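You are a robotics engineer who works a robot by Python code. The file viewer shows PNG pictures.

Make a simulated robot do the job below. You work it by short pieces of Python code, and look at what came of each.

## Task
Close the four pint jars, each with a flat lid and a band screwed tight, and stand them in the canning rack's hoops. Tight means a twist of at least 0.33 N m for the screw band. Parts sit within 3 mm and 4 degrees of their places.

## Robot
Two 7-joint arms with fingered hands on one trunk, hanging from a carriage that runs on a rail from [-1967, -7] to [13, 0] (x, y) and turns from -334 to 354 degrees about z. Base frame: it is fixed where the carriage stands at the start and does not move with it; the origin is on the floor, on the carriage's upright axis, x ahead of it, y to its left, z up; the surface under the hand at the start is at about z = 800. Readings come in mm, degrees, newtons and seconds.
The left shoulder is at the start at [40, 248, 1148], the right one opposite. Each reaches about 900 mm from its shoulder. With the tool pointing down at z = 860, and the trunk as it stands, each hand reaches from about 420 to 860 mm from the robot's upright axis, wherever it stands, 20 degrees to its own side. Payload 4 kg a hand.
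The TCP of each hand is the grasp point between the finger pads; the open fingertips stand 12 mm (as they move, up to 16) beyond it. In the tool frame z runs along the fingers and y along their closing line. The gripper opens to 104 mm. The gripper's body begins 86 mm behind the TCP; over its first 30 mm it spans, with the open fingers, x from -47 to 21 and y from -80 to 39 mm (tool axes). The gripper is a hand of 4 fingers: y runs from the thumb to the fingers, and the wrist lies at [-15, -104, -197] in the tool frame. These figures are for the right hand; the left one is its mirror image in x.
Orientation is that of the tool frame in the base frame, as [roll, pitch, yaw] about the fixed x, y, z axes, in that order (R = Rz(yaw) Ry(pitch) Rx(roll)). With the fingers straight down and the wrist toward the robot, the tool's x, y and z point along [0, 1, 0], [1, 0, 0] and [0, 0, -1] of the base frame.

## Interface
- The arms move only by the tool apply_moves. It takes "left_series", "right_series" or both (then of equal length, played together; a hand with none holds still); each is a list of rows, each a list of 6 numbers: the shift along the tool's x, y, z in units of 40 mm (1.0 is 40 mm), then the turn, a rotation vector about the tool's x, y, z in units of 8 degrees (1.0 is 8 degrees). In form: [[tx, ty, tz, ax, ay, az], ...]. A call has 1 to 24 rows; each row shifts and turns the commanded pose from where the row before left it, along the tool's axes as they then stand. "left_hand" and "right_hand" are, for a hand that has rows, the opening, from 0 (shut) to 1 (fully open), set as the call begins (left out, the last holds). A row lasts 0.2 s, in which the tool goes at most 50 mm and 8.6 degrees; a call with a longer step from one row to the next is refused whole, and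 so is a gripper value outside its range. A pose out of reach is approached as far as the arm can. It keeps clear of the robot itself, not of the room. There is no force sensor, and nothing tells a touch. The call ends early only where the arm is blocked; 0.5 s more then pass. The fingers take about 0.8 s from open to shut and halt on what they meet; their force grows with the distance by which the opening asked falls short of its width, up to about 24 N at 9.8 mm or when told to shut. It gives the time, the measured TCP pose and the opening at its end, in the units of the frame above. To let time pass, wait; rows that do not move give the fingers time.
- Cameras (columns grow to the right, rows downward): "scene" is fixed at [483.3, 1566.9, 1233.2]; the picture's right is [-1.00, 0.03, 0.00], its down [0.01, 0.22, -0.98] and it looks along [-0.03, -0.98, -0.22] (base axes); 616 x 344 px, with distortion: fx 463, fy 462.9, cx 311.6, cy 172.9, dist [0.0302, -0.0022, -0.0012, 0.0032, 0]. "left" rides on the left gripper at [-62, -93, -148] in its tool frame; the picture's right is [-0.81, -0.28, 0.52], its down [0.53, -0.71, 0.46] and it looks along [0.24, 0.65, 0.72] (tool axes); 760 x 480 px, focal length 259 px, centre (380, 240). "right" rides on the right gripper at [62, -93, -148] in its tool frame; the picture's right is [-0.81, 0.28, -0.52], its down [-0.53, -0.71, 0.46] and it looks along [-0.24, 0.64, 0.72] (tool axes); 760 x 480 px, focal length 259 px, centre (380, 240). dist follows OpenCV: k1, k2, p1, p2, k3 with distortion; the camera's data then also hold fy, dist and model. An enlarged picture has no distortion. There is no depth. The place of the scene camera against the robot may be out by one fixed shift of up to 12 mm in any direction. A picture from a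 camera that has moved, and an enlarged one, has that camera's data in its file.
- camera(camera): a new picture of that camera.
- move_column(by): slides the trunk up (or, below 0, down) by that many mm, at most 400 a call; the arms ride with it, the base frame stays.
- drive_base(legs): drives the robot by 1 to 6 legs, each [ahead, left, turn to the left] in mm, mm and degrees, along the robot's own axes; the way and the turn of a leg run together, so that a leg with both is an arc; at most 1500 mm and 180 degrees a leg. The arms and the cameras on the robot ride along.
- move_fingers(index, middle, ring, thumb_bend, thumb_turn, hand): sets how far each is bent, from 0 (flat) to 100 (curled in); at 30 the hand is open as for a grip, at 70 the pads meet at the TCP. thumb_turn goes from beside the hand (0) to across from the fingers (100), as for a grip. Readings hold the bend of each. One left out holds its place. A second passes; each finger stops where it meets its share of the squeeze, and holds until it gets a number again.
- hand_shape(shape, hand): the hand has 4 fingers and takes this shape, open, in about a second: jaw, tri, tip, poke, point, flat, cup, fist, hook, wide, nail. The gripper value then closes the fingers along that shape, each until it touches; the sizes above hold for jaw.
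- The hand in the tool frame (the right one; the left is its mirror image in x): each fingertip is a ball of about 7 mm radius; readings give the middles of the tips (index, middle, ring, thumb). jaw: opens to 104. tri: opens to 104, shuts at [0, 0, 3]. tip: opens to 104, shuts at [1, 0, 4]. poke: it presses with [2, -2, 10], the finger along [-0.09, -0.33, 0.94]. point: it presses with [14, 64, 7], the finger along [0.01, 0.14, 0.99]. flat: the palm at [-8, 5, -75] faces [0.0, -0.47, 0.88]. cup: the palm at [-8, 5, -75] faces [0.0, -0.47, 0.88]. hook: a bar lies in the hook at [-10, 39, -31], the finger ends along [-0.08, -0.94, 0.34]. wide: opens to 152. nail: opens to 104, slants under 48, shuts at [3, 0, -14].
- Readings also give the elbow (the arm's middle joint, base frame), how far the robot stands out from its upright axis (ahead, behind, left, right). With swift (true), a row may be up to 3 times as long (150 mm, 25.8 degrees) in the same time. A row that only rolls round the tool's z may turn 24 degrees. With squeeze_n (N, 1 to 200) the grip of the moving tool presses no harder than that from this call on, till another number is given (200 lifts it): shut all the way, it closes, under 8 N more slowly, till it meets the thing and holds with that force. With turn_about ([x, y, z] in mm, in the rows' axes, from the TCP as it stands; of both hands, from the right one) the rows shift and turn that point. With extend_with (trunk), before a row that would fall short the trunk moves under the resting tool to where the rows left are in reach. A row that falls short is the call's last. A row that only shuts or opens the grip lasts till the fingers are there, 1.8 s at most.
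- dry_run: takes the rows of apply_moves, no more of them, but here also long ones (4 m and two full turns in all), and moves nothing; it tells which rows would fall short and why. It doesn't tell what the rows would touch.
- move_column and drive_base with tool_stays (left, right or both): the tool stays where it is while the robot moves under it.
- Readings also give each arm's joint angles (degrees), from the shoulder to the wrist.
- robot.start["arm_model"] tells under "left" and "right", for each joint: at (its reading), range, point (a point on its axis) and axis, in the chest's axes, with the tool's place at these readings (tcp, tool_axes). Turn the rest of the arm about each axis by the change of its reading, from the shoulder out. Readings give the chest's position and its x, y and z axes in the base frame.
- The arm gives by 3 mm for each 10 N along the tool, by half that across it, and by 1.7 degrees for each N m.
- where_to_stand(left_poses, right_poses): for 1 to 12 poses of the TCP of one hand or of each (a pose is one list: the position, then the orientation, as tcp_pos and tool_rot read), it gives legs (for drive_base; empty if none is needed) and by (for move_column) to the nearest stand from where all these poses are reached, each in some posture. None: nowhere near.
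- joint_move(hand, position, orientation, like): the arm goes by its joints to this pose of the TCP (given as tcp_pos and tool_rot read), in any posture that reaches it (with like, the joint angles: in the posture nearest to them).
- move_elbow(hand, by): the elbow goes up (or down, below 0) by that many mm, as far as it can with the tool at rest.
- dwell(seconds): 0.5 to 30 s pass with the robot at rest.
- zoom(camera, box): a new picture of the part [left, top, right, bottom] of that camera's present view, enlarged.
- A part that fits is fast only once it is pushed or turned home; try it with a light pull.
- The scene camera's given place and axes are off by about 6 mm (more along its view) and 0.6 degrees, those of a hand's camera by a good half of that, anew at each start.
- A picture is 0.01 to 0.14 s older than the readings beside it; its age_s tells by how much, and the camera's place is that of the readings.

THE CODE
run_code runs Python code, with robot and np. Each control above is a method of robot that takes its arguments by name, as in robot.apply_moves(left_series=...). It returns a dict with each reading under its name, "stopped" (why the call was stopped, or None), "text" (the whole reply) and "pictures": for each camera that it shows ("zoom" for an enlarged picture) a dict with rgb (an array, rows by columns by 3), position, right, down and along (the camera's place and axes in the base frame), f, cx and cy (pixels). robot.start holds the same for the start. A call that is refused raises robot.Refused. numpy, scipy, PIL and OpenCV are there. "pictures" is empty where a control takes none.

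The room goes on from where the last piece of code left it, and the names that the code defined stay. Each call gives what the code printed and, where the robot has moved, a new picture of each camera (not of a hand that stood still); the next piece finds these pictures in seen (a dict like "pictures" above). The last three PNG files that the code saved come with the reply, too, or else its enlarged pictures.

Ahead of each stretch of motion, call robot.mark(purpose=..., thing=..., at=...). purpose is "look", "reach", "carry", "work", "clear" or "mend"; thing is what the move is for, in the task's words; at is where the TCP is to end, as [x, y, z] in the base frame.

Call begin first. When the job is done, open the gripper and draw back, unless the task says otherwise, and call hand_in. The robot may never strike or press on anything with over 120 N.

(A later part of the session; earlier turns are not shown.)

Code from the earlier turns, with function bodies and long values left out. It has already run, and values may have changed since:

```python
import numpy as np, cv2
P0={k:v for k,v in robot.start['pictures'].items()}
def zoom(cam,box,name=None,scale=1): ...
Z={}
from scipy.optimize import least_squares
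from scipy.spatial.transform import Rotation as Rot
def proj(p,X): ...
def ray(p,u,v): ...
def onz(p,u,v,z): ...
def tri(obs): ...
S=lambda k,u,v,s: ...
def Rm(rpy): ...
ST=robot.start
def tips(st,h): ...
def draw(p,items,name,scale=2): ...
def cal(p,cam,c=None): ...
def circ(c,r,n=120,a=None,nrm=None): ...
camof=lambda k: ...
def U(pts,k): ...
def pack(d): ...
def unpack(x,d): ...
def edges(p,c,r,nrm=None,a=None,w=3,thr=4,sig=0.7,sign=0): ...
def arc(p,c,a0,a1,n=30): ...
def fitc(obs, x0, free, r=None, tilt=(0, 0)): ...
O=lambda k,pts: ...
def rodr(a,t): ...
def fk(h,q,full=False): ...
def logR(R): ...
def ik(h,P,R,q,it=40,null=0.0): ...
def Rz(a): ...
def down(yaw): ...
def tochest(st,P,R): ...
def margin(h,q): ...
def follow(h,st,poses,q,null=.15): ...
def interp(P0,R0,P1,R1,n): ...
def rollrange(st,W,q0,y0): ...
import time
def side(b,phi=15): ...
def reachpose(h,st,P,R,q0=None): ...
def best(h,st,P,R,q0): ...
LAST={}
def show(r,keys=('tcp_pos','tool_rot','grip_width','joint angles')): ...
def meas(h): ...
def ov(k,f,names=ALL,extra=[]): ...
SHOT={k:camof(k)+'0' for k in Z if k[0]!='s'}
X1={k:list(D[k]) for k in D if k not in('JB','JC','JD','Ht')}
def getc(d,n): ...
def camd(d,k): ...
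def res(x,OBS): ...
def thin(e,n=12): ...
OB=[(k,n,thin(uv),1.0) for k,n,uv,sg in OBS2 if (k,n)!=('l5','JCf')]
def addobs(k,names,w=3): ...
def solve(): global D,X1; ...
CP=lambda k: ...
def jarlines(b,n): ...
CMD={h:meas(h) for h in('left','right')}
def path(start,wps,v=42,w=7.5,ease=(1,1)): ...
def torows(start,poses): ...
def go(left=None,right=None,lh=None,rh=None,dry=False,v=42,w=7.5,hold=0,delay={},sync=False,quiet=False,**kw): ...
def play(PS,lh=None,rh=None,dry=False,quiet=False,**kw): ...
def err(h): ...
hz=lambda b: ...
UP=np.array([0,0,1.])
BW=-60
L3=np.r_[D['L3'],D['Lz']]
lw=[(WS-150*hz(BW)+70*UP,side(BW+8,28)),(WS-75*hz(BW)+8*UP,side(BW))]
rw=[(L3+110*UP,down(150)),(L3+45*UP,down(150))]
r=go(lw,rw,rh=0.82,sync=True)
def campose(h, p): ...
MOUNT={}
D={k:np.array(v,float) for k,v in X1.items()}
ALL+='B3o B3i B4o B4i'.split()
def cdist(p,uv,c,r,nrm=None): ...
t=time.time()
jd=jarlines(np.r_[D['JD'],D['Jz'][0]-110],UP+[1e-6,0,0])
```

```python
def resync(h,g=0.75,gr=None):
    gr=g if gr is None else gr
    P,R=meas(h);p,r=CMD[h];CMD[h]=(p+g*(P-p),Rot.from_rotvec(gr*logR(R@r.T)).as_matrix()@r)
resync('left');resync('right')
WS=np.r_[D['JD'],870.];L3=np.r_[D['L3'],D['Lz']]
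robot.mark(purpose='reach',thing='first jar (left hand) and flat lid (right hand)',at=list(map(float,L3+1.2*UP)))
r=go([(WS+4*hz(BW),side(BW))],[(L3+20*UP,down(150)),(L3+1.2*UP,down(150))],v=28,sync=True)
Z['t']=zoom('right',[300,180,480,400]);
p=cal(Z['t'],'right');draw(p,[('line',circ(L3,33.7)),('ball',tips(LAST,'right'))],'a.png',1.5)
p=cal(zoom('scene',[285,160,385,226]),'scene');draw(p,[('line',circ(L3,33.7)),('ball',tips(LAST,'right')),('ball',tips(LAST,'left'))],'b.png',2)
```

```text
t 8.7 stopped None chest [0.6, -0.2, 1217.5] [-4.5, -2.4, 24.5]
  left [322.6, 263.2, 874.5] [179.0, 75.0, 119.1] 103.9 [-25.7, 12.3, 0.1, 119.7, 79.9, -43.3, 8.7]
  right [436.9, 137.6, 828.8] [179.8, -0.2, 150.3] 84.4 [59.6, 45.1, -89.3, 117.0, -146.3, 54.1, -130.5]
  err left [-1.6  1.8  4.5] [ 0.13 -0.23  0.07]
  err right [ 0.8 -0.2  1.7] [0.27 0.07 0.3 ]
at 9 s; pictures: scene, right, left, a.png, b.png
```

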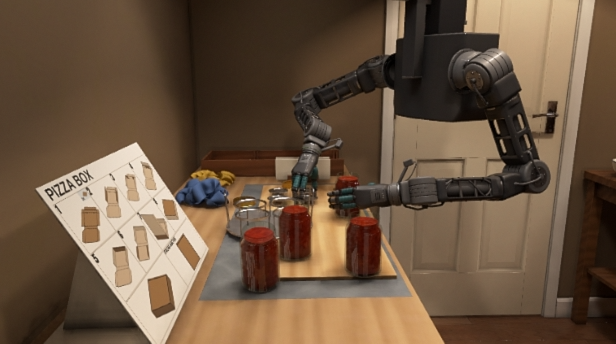

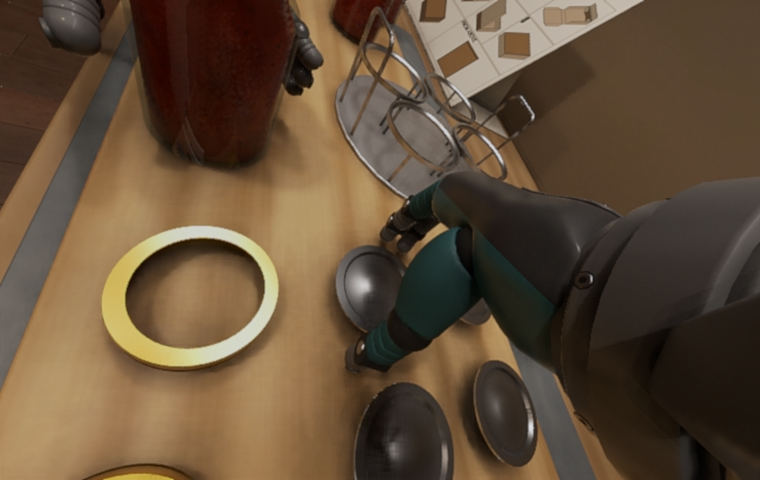

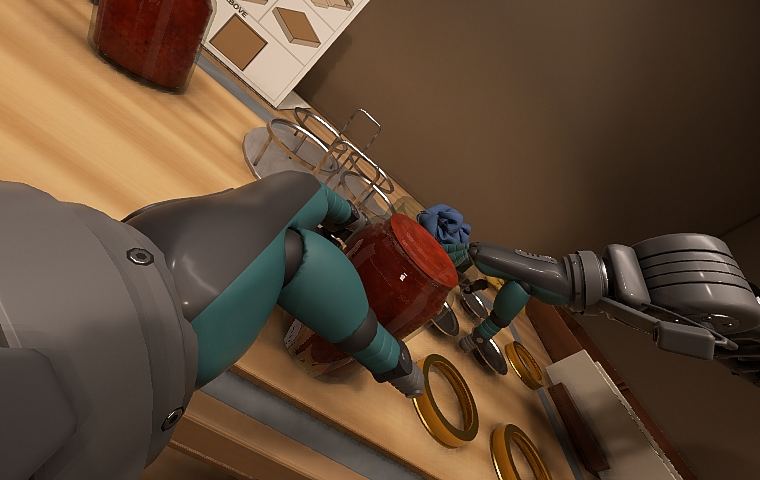

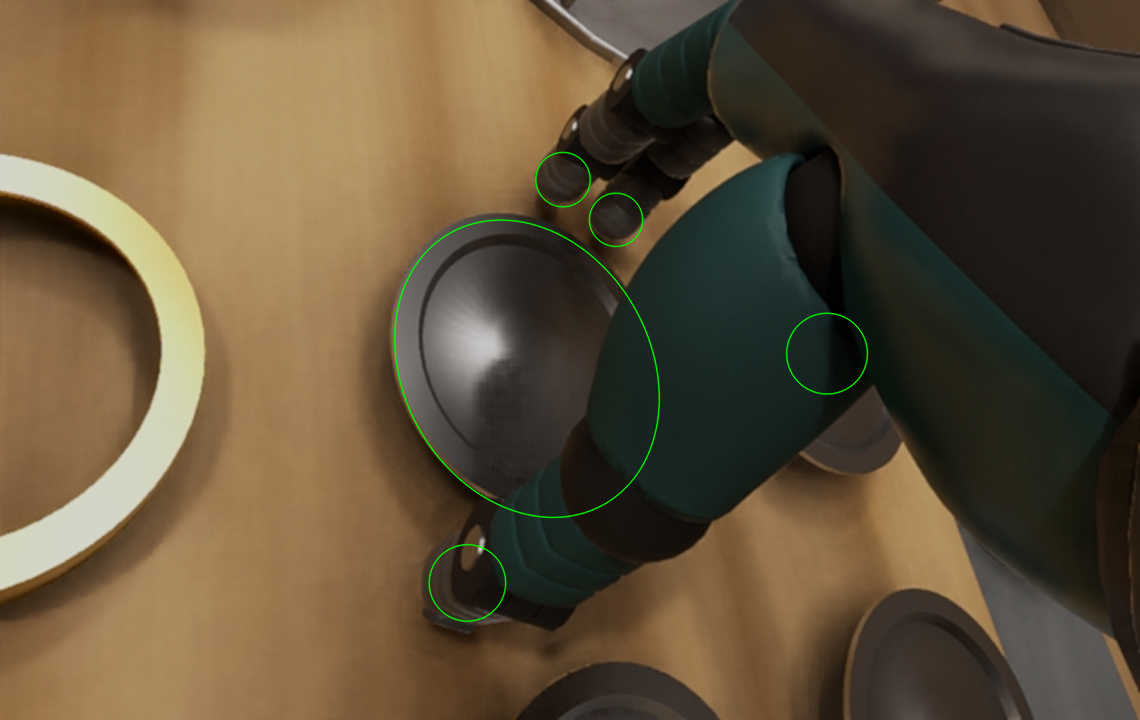

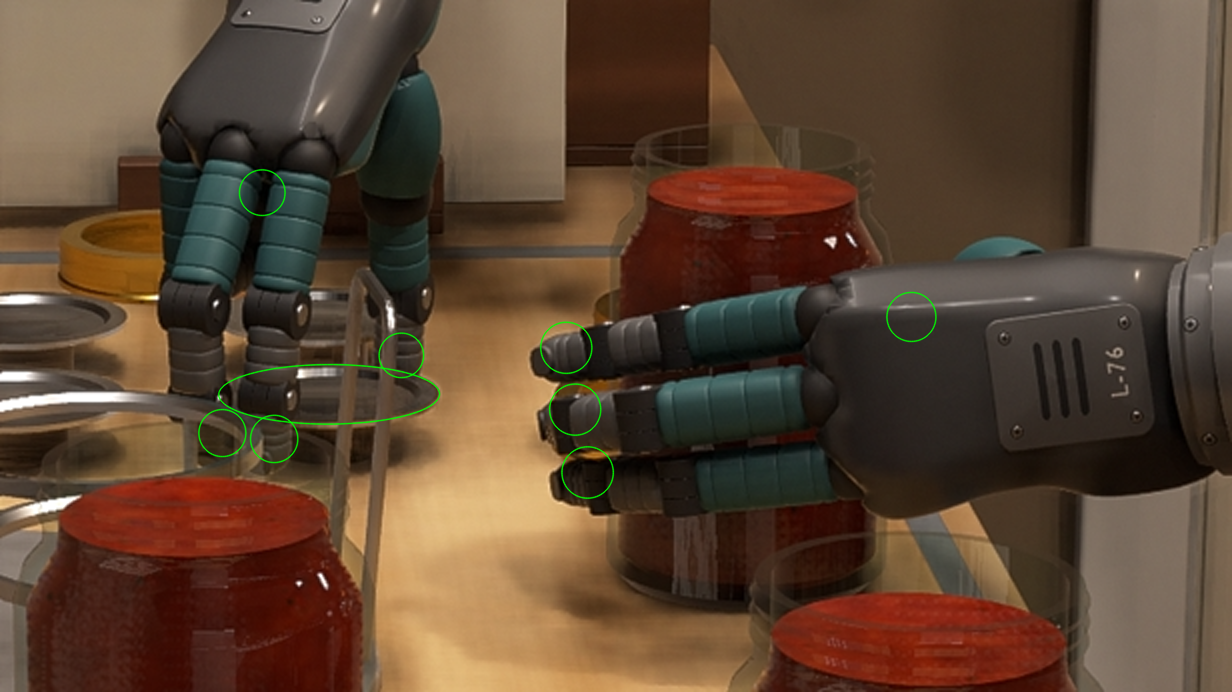

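```python
resync('left',0.85,0.3);resync('right',0.6,0.5)
robot.mark(purpose='reach',thing='flat lid',at=list(map(float,L3+1.2*UP)))
r=go(right=[(L3+1.2*UP,down(150))],rh=0.0,squeeze_n=6,hold=4)
print(r['right_fingertips'],r['right_bend'])
p=cal(zoom('right',[300,180,480,400]),'right');draw(p,[('line',circ(L3,33.7)),('ball',tips(LAST,'right'))],'a.png',1.5)
p=cal(zoom('scene',[290,175,340,205]),'scene');draw(p,[('line',circ(L3,33.7)),('ball',tips(LAST,'right'))],'b.png',2)
```

```text
t 10.1 stopped None chest [0.5, -0.2, 1217.5] [-4.5, -2.4, 24.5]
  left [322.4, 263.6, 874.4] [179.0, 75.0, 119.1] 103.9 [-25.7, 12.4, 0.2, 119.7, 80.0, -43.3, 8.7]
  right [436.2, 138.6, 827.0] [179.8, -0.2, 150.3] 57.7 [59.5, 45.0, -89.3, 117.0, -146.5, 54.1, -130.4]
  err right [ 0.1  0.8 -0.1] [0.27 0.07 0.3 ]
[[8.7, 42.1, 3.5], [-8.7, 28.9, 3.4], [-25.7, -7.0, -55.9], [0.0, -38.2, 2.6]] [44.0, 53.0, 95.0, 47.0, 100.0]
at 10 s; pictures: scene, right, a.png, b.png
```

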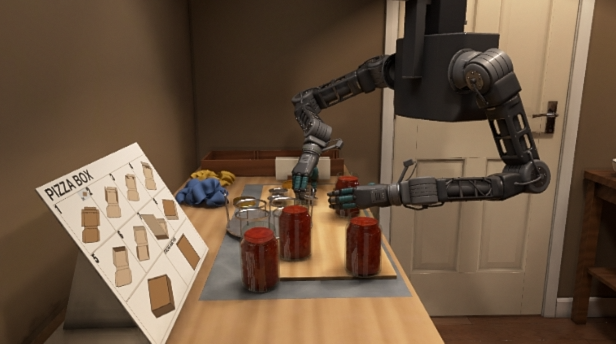

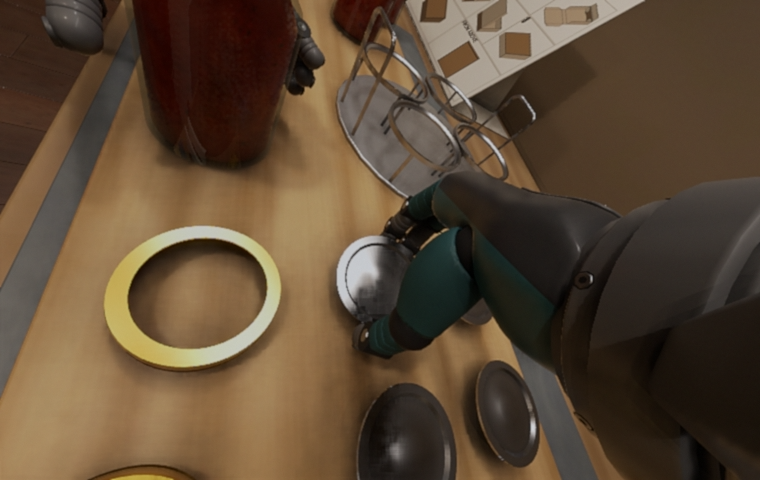

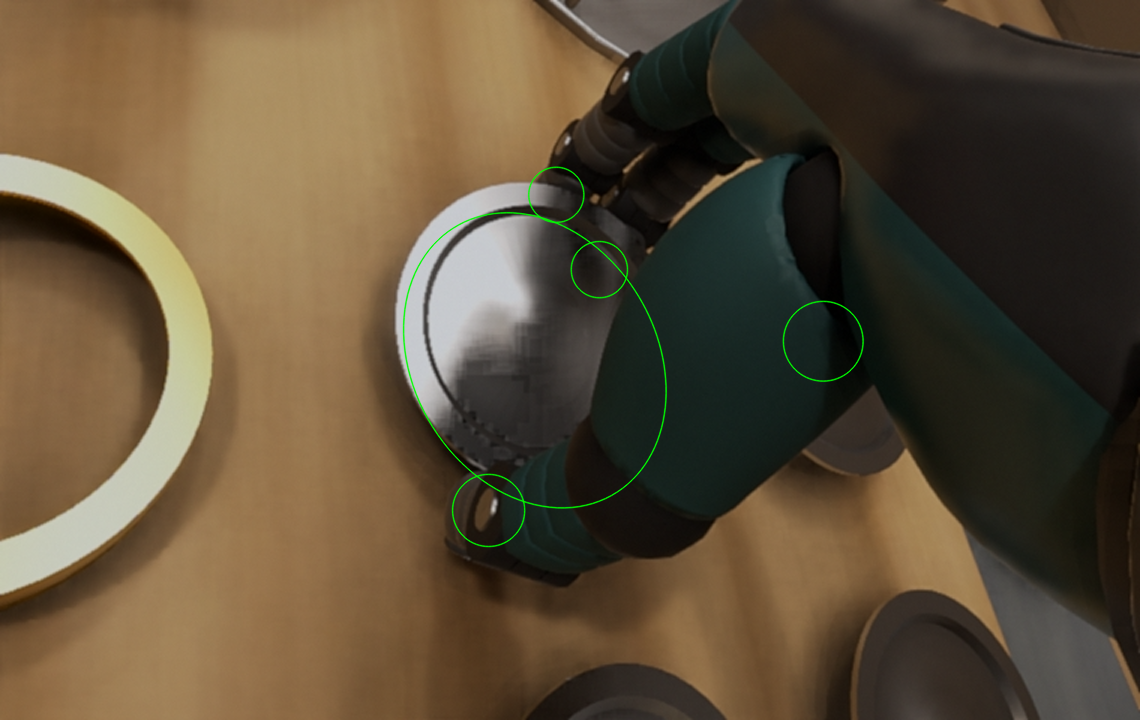

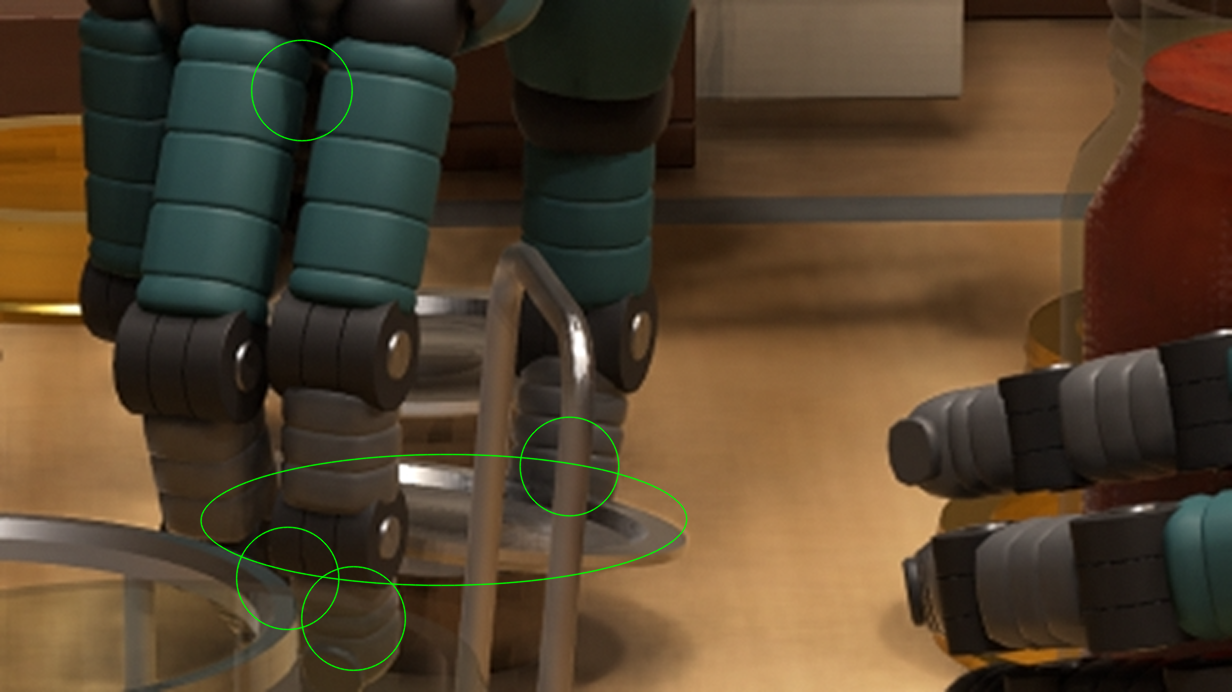

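```python
Z['rt']=zoom('right',[320,215,440,365],'a.png',1.5)
Z['lt']=zoom('left',[420,230,560,370],'b.png',1.5)
Z['st']=zoom('scene',[290,178,330,202],'c.png',2)
```

```text
at 10 s; pictures: a.png, b.png, c.png
```

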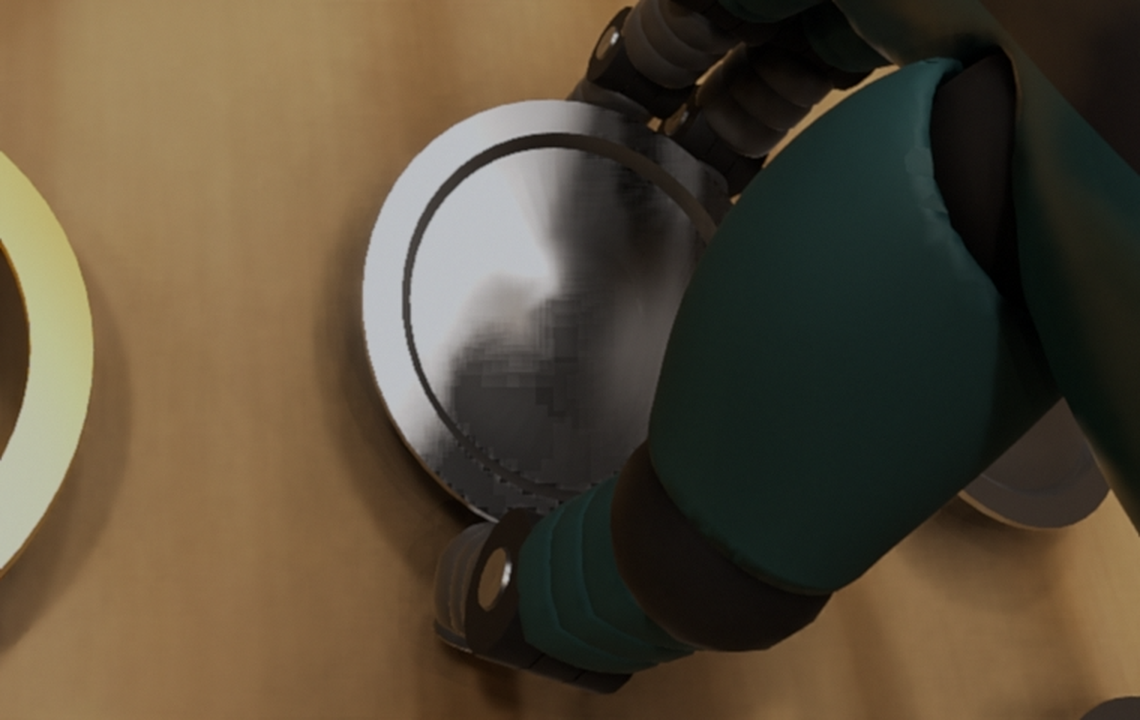

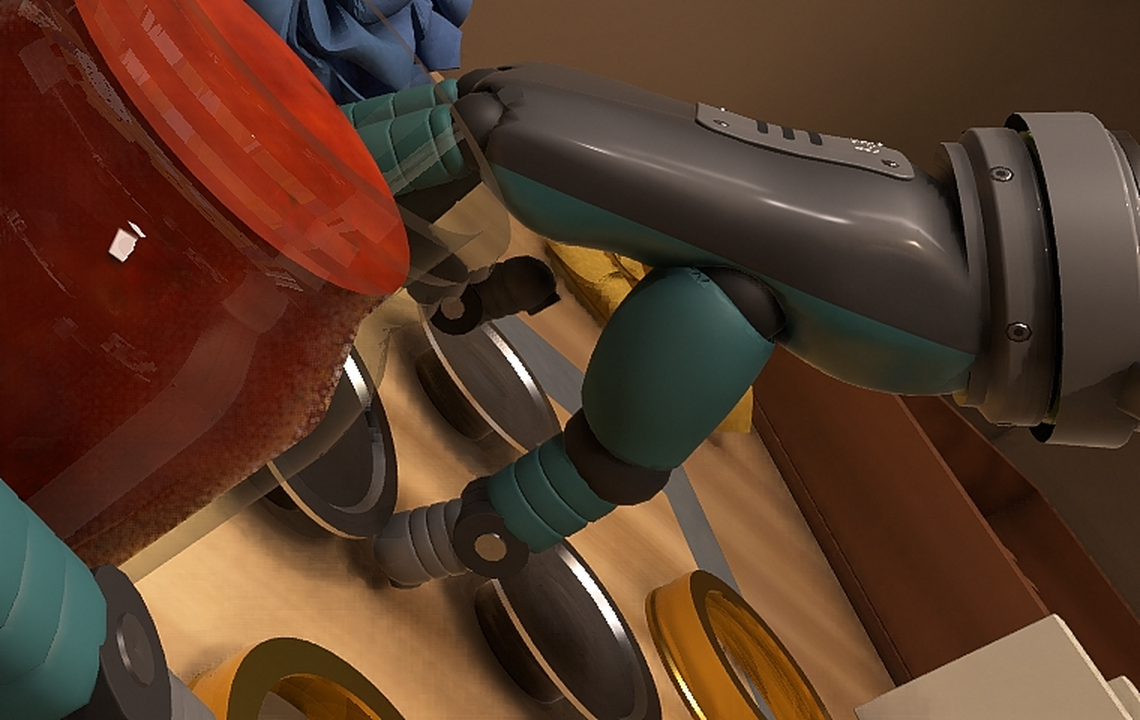

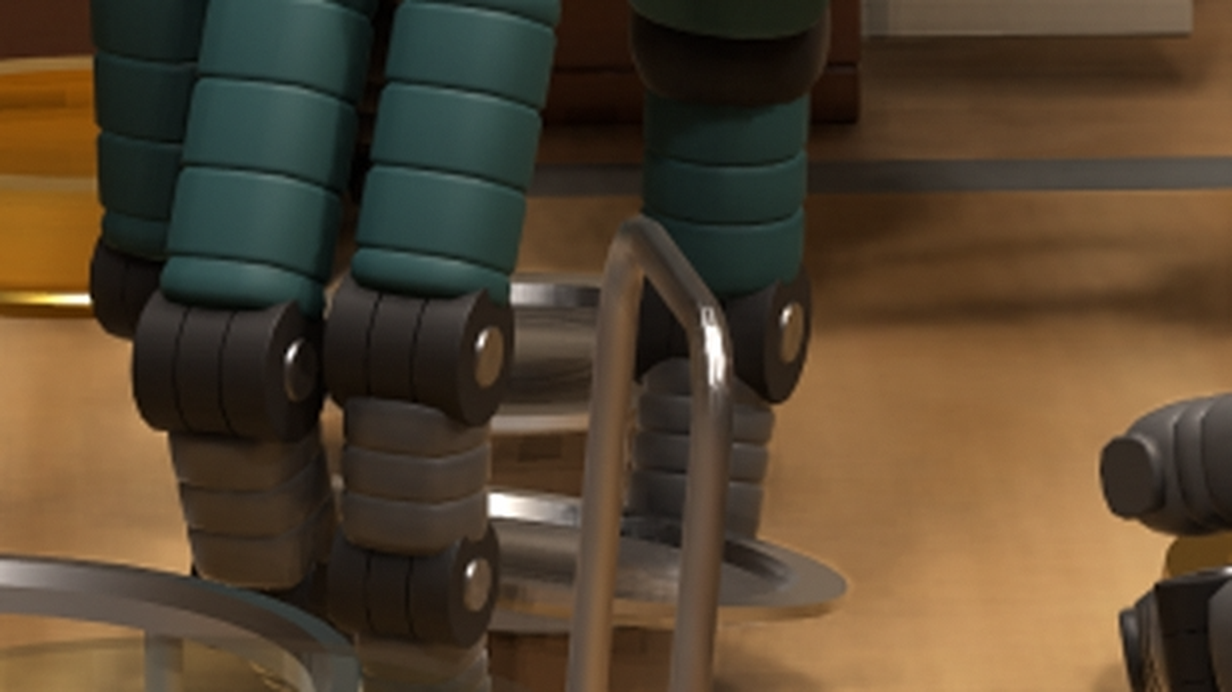

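```python
CP=lambda k:camd(D,k)
ob=[O('rt',[(363,300),(380,215),(440,135),(545,99),(640,118),(720,175),(385,390),(430,468),(490,517)]),O('lt',[(354,348),(385,415),(397,480),(385,530),(274,461),(312,503)]),O('st',[(847,587),(800,557),(740,540),(540,492)])]
x,e=fitc(ob,[*L3,33.7,8,-4],[0,1,2,4,5]);print(x,e)
P,R=meas('right');n=Rot.from_rotvec(np.radians([x[4],x[5],0])).apply(UP)
print('in tool',R.T@(x[:3]-P),R.T@n, np.degrees(np.arccos(n[2])))
draw(CP('lt'),[('line',circ(x[:3],33.7,nrm=x[4:6])),('ball',tips(LAST,'right'))],'b.png',1.5)
draw(CP('rt'),[('line',circ(x[:3],33.7,nrm=x[4:6])),('ball',tips(LAST,'right'))],'a.png',1.5)
```

```text
[435.4  141.61 830.46  33.7    8.09 -10.2 ] 2.531731513809956
in tool [ 2.2   2.23 -3.44] [ 0.09 -0.21 -0.97] 13.02377431720987
at 10 s; pictures: b.png, a.png
```

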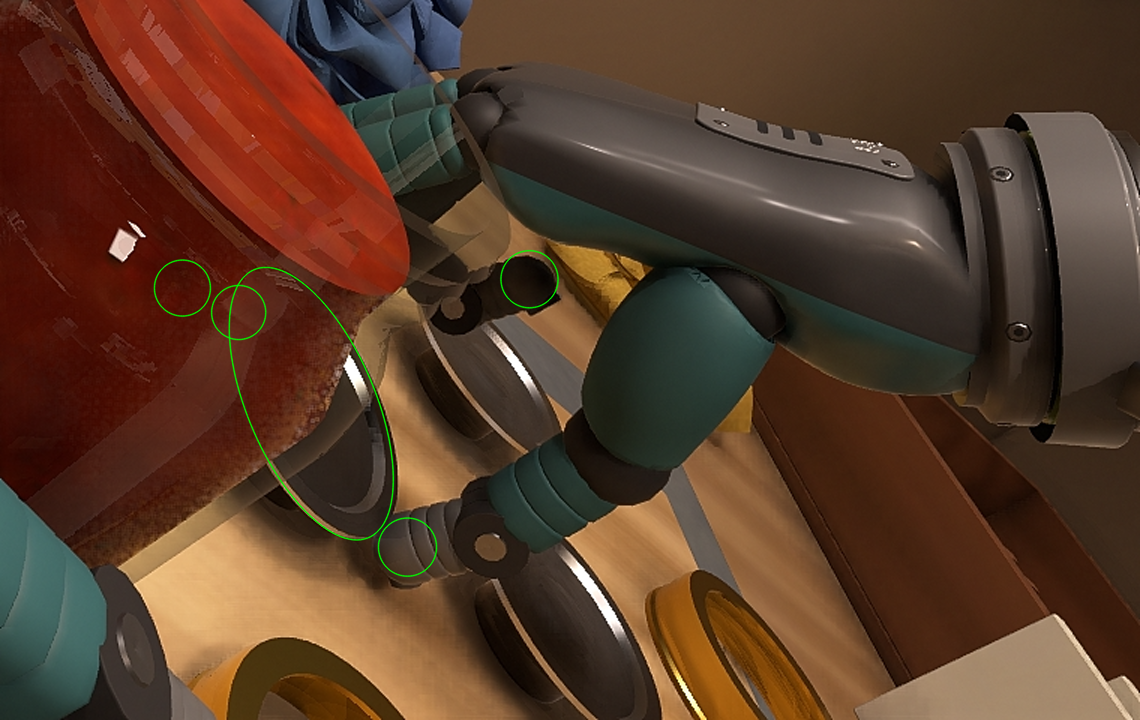

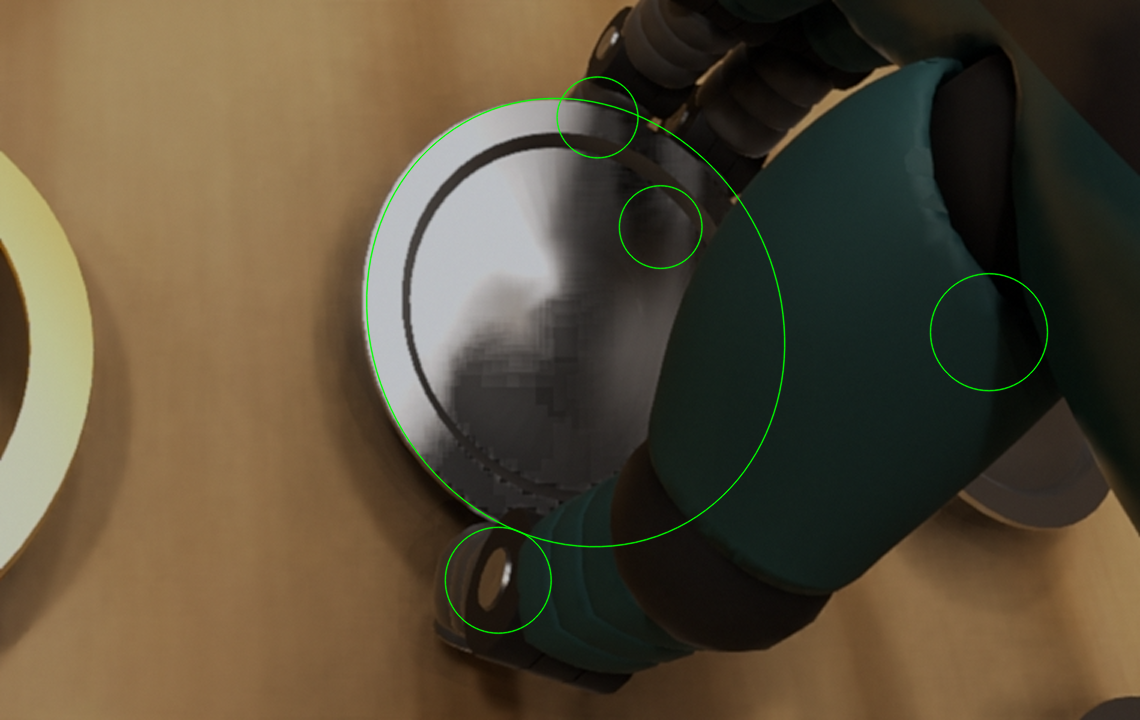

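```python
def tiltx(R,a): return R@Rot.from_euler('x',a,degrees=True).as_matrix()
RL=lambda yaw:tiltx(down(yaw),-3)
print(RL(150)@[0,-40,2.6],RL(150)@[0,40,3.6])
robot.mark(purpose='mend',thing='flat lid',at=list(map(float,L3+1.7*UP)))
r=go(right=[(L3+1.0*UP,RL(150))],rh=0.78,hold=3)
print(r['right_fingertips'],r['right_bend'])
Z['rt']=zoom('right',[320,215,440,365]);Z['lt']=zoom('left',[420,230,560,370])
draw(CP('lt'),[('line',circ(L3,33.7)),('ball',tips(LAST,'right'))],'b.png',1.5)
draw(CP('rt'),[('line',circ(L3,33.7)),('ball',tips(LAST,'right'))],'a.png',1.5)
print(tips(LAST,'right'))
```

```text
[-19.9  -34.48  -4.69] [20.07 34.76 -1.5 ]
t 11.2 stopped None chest [0.5, -0.2, 1217.5] [-4.5, -2.4, 24.5]
  left [322.4, 263.5, 874.4] [179.0, 75.0, 119.1] 103.9 [-25.7, 12.3, 0.2, 119.7, 80.0, -43.3, 8.7]
  right [434.5, 138.1, 827.2] [176.9, 0.3, 150.3] 81.8 [57.9, 46.1, -89.1, 118.4, -151.4, 52.6, -128.3]
  err right [-1.6  0.3  0.3] [-0.06 -0.31  0.3 ]
[[9.2, 47.8, 4.2], [-9.3, 48.3, 3.8], [-25.7, -7.0, -55.9], [-0.6, -48.6, 3.1]] [38.0, 39.0, 95.0, 39.0, 99.0]
[[450.28 184.31 825.54]
 [466.58 175.56 826.07]
 [451.61 116.81 882.77]
 [411.09  95.78 821.48]]
at 11 s; pictures: scene, right, b.png, a.png
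```

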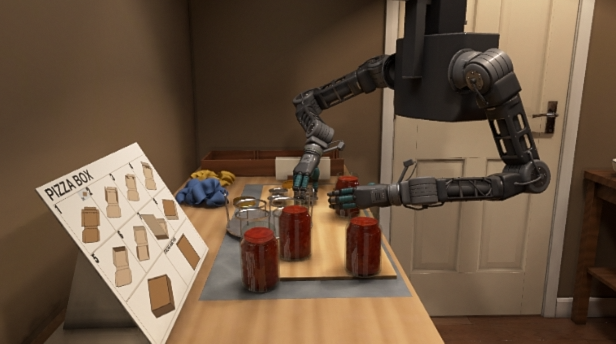

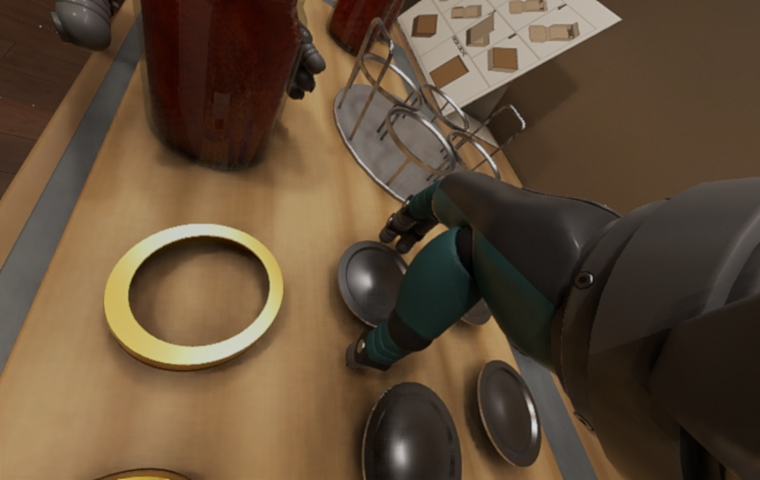

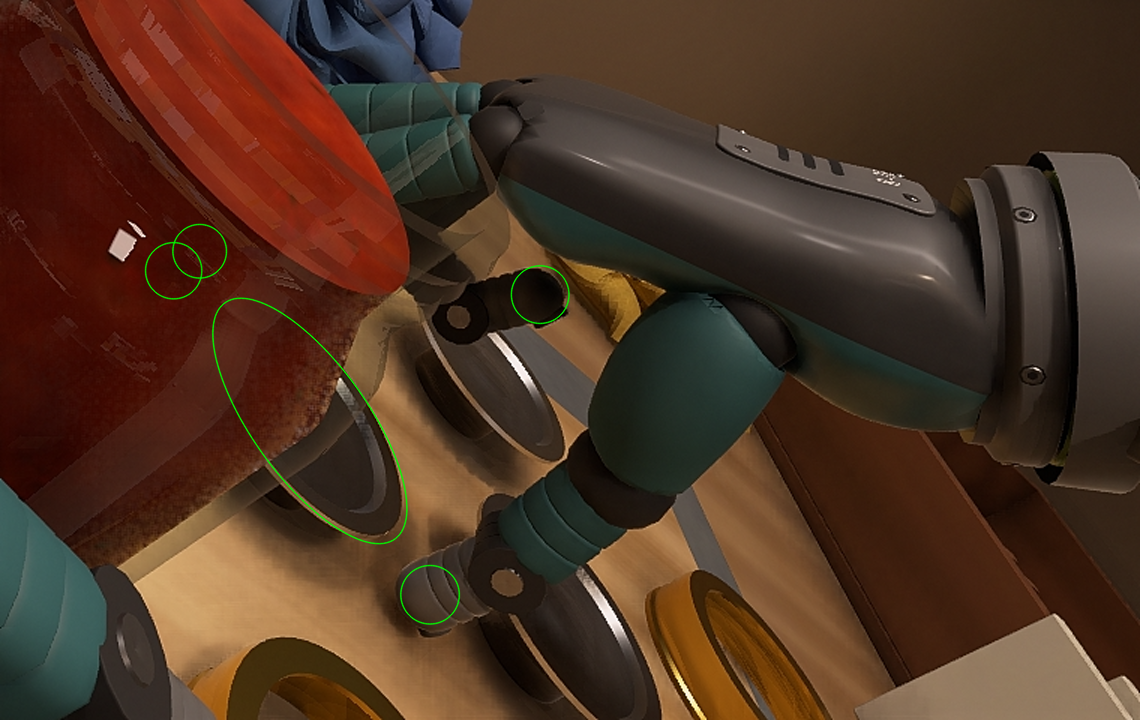

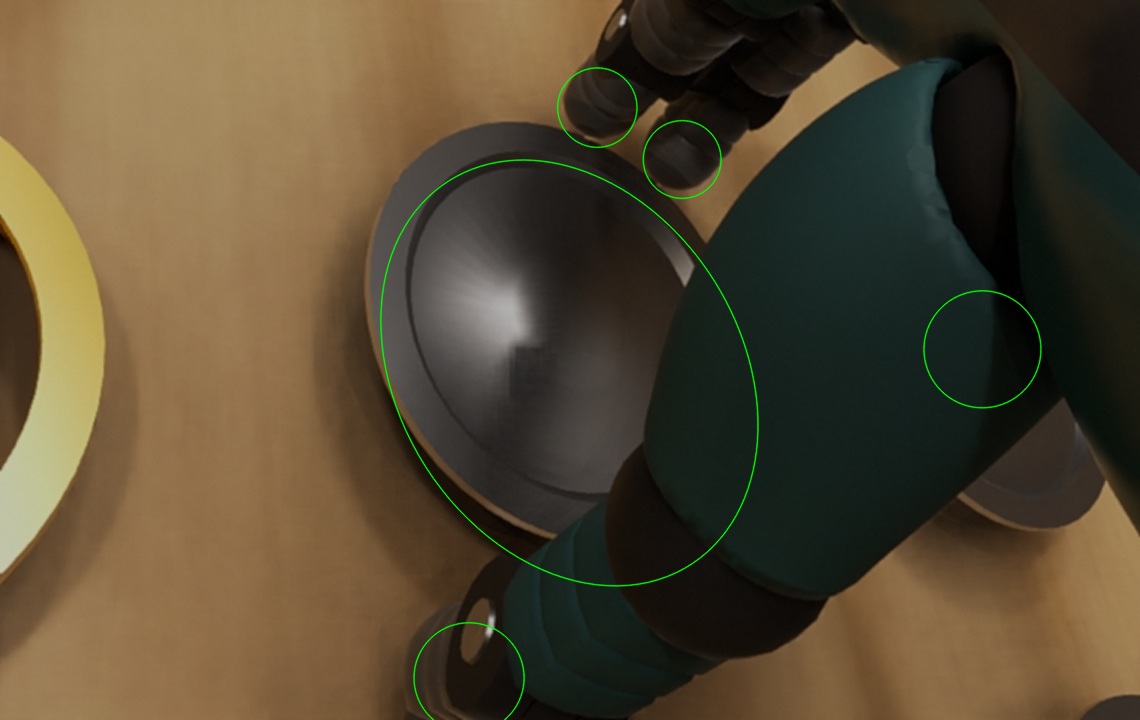

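```python
ob=[O('rt',[(370,280),(385,200),(440,141),(515,122),(600,143),(700,235),(385,375),(430,455),(490,508),(555,534)]),O('lt',[(338,373),(375,420),(398,475),(400,515),(375,535),(274,458),(318,505)])]
x,e=fitc(ob,[*L3,33.7,0,0],[0,1,2]);print(x,e)
for it in range(2):
    ob=[(CP('rt'),edges(CP('rt'),x[:3],33.7,a=arc(CP('rt'),x[:3],5,95),w=3)),ob[1],O('rt',[(385,375),(430,455),(490,508),(555,534)])]
    x,e=fitc(ob,x,[0,1,2]);print(x,e)
print(fitc([ob[0],ob[2]],[*L3,33.7,0,0],[0,1]),fitc([ob[1]],[*L3,33.7,0,0],[0,1]))
print(campose('right',Z['rt'])[0],meas('right')[0],CMD['right'][0])
# other parts as a check of this shot
k='r10';Z[k]=zoom('right',[90,210,560,480]);p=CP(k)
for n in('B3i','L4','L2'):
    c,rr,_=getc(D,n);e=edges(p,c,rr,a=arc(p,c,-100,100) if n[0]=='L' else None,w=3);print(n,c,fitc([(p,e)],[*c,rr,0,0],[0,1,2]))
```

```text
[433.58 142.94 828.56  33.7    0.     0.  ] 2.2977465349273265
[433.59 143.01 828.83  33.7    0.     0.  ] 1.594855429735506
[433.6  143.01 828.86  33.7    0.     0.  ] 1.6234443832995198
(array([435.88, 145.09, 825.9 ,  33.7 ,   0.  ,   0.  ]), 2.7374871426087783) (array([437.79, 139.15, 825.9 ,  33.7 ,   0.  ,   0.  ]), 2.4998689586753637)
[434.27 140.23 829.51] [434.5 138.1 827.2] [436.05 137.85 826.9 ]
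B3i [330.9  136.97 823.39] (array([330.68, 137.34, 823.03,  28.88,   0.  ,   0.  ]), 1.4646599736128711)
L4 [436.75  42.6  825.9 ] (array([437.13,  43.16, 825.79,  33.71,   0.  ,   0.  ]), 0.07544476458824546)
L2 [532.14  43.61 825.9 ] (array([531.43,  44.34, 827.24,  33.71,   0.  ,   0.  ]), 0.936481807586189)
at 11 s; pictures: 056_zoom.png
```

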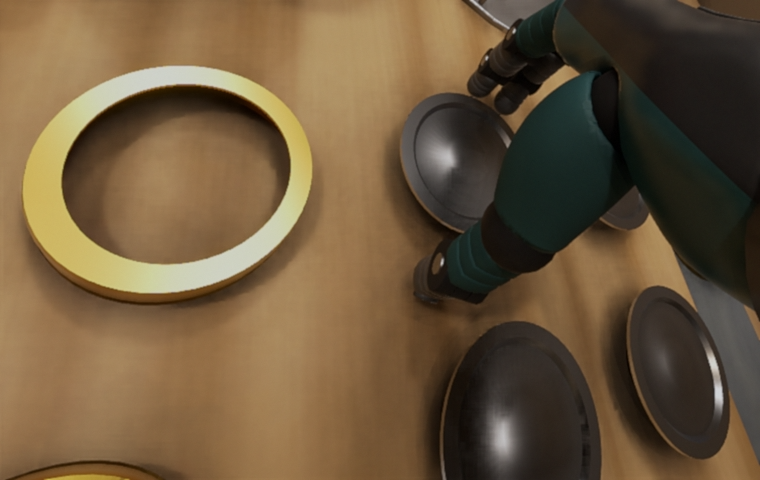

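```python
Z['st']=zoom('scene',[280,176,330,204]);Z['lt2']=zoom('left',[400,280,560,460])
its=[('line',circ(*getc(D,n)[:2])) for n in('L1','L2','L3','L4','B3o','B3i','B2o')]+[('line',circ(x[:3],33.7),(255,0,255))]
draw(CP('st'),its+[('ball',tips(LAST,'right'))],'a.png',2);draw(CP('lt2'),its,'b.png',1.5);draw(CP('rt'),its,'c.png',1.5)
```

```text
at 11 s; pictures: a.png, b.png, c.png
```

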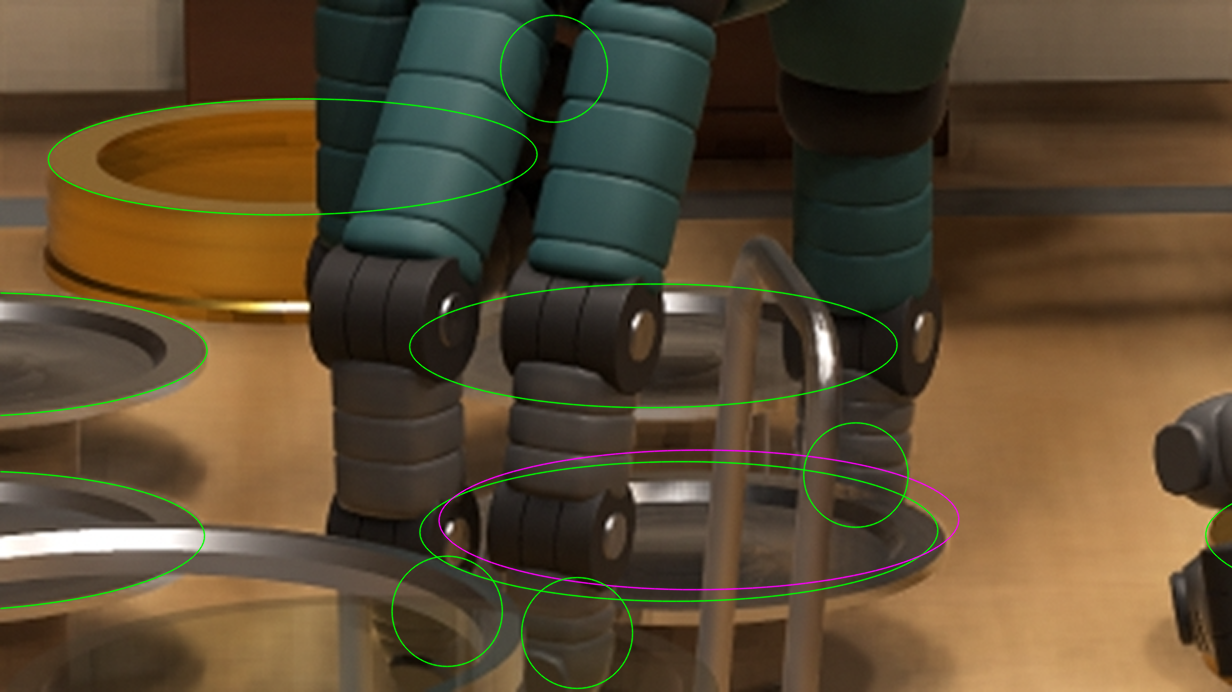

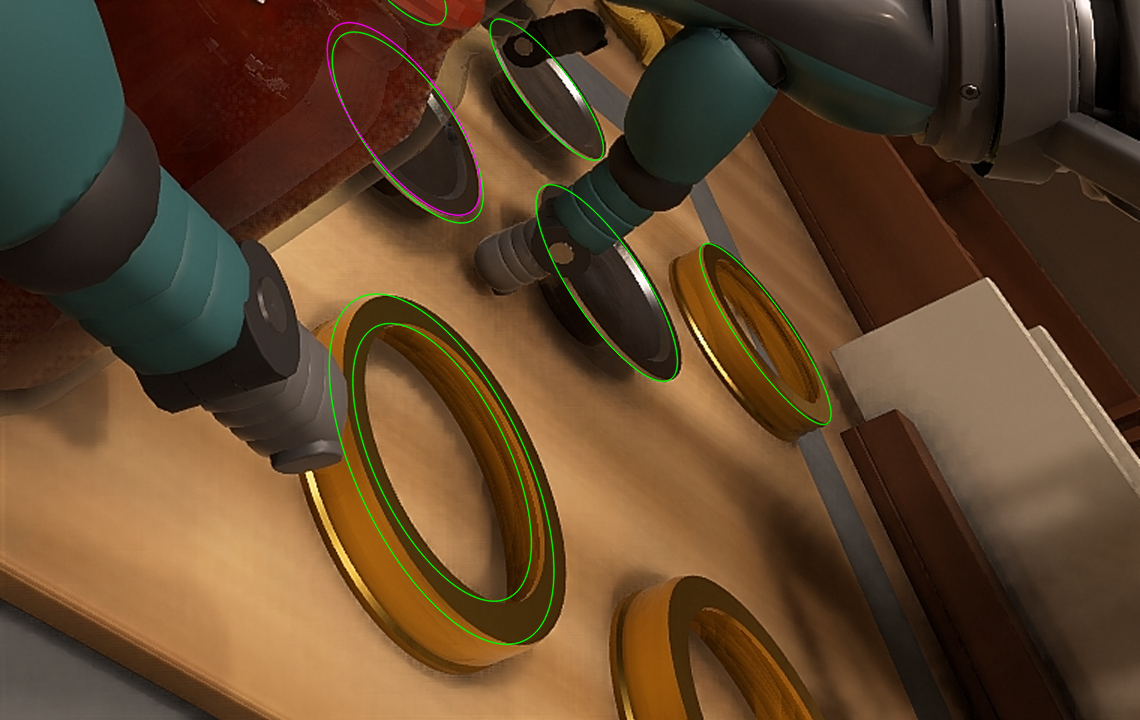

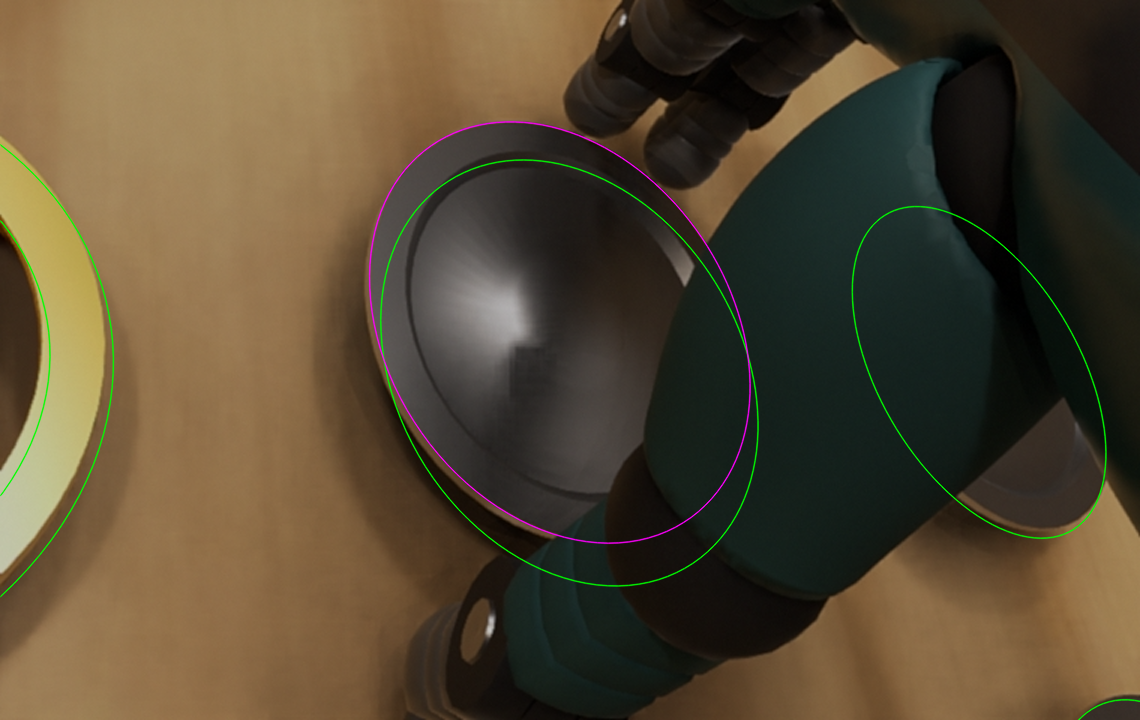

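```python
print(Z['rt']['position'],Z['r10']['position'],seen['right']['position'] if 'right' in seen else None)
print(r['pictures'].keys())
for h in('right','left'):
    if h in r['pictures']:
        p=r['pictures'][h];R=Rm(r[h+'_tool_rot']);print(h,p['position'],R.T@(p['position']-r[h+'_tcp_pos']));print((R.T@np.c_[p['right'],p['down'],p['along']]).round(4).tolist())
c=robot.camera(camera='right');print(c.keys());print(c['text']);print(c['pictures']['right']['position'])
d=robot.dry_run(right_series=[[0,0,0,0,0,0]]);print(d.keys(),d['text'])
```

```text
[330.3  83.  970.1] [330.3  83.  970.1] [330.3  83.  970.1]
dict_keys([])
dict_keys(['stopped', 'text', 'taken', 'pictures'])
taken
[330.3  83.  970.1]
dict_keys(['stopped', 'text', 'every row is in reach', 'right fingertips at the last pose, as now bent (base frame)', 'pictures']) every row is in reach
right fingertips at the last pose, as now bent (base frame): [[452.0, 184.0, 825.0], [468.0, 175.0, 825.0], [452.0, 117.0, 881.0], [411.0, 96.0, 821.0]]
at 11 s; pictures: scene
```

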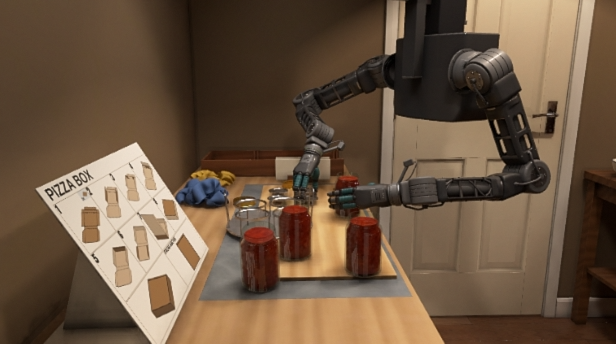

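```python
NOM={'left':np.array([-62.,-93,-148]),'right':np.array([62.,-93,-148])}
for h in NOM:
    u,_,vt=np.linalg.svd(MOUNT[h][1]);MOUNT[h]=(NOM[h],u@vt)
def atpose(h,p,P,R):
    q=dict(p);q['position']=P+R@MOUNT[h][0];q['right'],q['down'],q['along']=(R@MOUNT[h][1]).T;return cal(q,h)
def bestpose(h,p=None):
    P,R=meas(h);Ps=[CMD[h][0],P];w=[1.3,1]
    if p is not None:Ps.append(campose(h,p)[0]);w.append(.7)
    return np.average(Ps,0,w),R
def arcs(p,c,n):
    if n[0]=='H': return arc(p,c,-70,70) if n[2]=='o' else arc(p,c,120,240)
    if n[0]=='L': return arc(p,c,-100,100,40)
    if n[0]=='B' and n[2]=='o': return arc(p,c,-80,80)
def pnp(h,pics,names,P,R,w=(4,2),sp=1.5,sr=.1):
    v=np.zeros(6);pose=lambda v:(P+v[:3],Rot.from_rotvec(np.radians(v[3:])).as_matrix()@R)
    for ww in w:
        ob=[]
        for p in pics:
            q=atpose(h,p,*pose(v))
            for n in names:
                c,rr,t=getc(D,n)
                if (c-q['position'])@q['along']<rr+5:continue
                e=edges(q,c,rr,t,arcs(q,c,n),w=ww)
                if len(e)>7:ob.append((p,n,thin(e,14)))
        def f(v):
            r=np.concatenate([cdist(atpose(h,p,*pose(v)),e,*getc(D,n)) for p,n,e in ob]);r=np.sign(r)*np.sqrt(np.log1p(r*r/.5))
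            return np.r_[r,v[:3]/sp,v[3:]/sr]
        v=least_squares(f,v).x
    print('pnp',v,[(n,len(e),round(float(np.median(abs(cdist(atpose(h,p,*pose(v)),e,*getc(D,n))))),1)) for p,n,e in ob])
    return pose(v)
P,R=bestpose('right',Z['r10']);print(P)
Pp,Rp=pnp('right',[Z['r10']],['B3o','B3i','L4','L2','L1'],P,R);print(Pp,CMD['right'][0])
q=atpose('right',Z['rt'],Pp,Rp);ob2=[(q,ob[0][1]),(q,ob[2][1])]
print(fitc(ob2,[*L3,33.7,0,0],[0,1]),fitc(ob2,[*L3,33.7,0,0],[0,1,2]))
draw(atpose('right',Z['r10'],Pp,Rp),[('line',circ(*getc(D,n)[:2])) for n in('L1','L2','L4','B3o','B3i')],'a.png',1.5)
```

```text
[435.28 138.45 827.26]
pnp [ 1.41  0.7  -1.5  -0.13 -0.14  0.12] [('B3o', 14, 0.3), ('B3i', 14, 0.3), ('L4', 14, 0.2), ('L2', 14, 0.2), ('L1', 13, 0.3)]
[436.69 139.15 825.76] [436.05 137.85 826.9 ]
(array([435.77, 142.51, 825.9 ,  33.7 ,   0.  ,   0.  ]), 1.2478696274786885) (array([434.24, 141.1 , 827.96,  33.7 ,   0.  ,   0.  ]), 0.7654973080698688)
at 11 s; pictures: a.png
```

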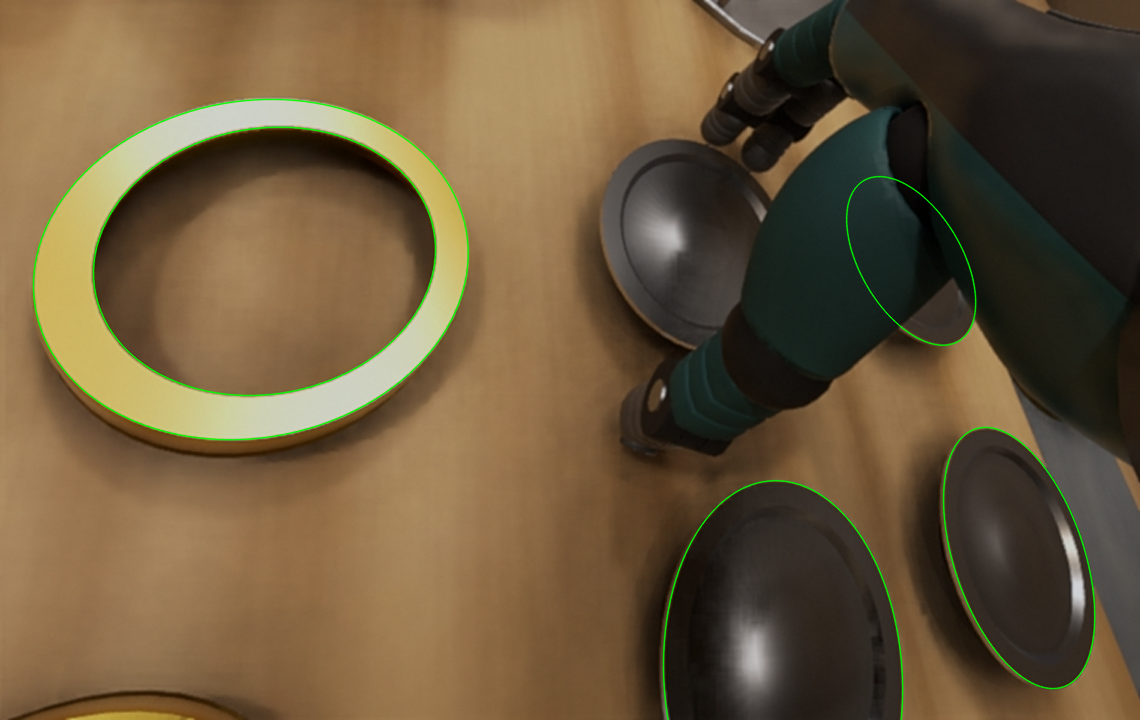

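```python
robot.mark(purpose='mend',thing='flat lid',at=[435.4,141.2,828.6])
go(right=[(CMD['right'][0]+[-0.7,3.3,1.7],RL(150))],quiet=True)
r=go(right=[CMD['right']],rh=0.612,hold=3)
print(r['right_fingertips'],r['right_bend'])
Z['rt']=zoom('right',[320,215,440,365]);Z['lt']=zoom('left',[420,230,560,370])
P,R=bestpose('right',Z['rt'])
c0=P+[0,0,-1.6]
draw(CP('lt'),[('line',circ(c0,33.7)),('ball',tips(LAST,'right'))],'b.png',1.5)
draw(atpose('right',Z['rt'],P,R),[('line',circ(c0,33.7)),('ball',P+np.array(LAST['right_fingertips'])@R.T)],'a.png',1.5)
```

```text
t 13.1 stopped None chest [0.5, -0.2, 1217.5] [-4.5, -2.4, 24.5]
  left [322.4, 263.5, 874.4] [179.0, 75.0, 119.1] 103.9 [-25.7, 12.3, 0.2, 119.7, 80.0, -43.3, 8.7]
  right [436.1, 141.1, 828.3] [176.9, 0.3, 150.3] 63.7 [58.1, 45.7, -89.1, 118.2, -151.1, 52.9, -128.3]
  err right [ 0.7 -0.  -0.3] [-0.06 -0.31  0.3 ]
[[9.2, 39.7, 4.2], [-9.1, 38.6, 3.6], [-24.8, -6.8, -56.3], [0.1, -40.1, 3.1]] [45.0, 45.0, 95.0, 45.0, 99.0]
at 13 s; pictures: scene, right, b.png, a.png
```

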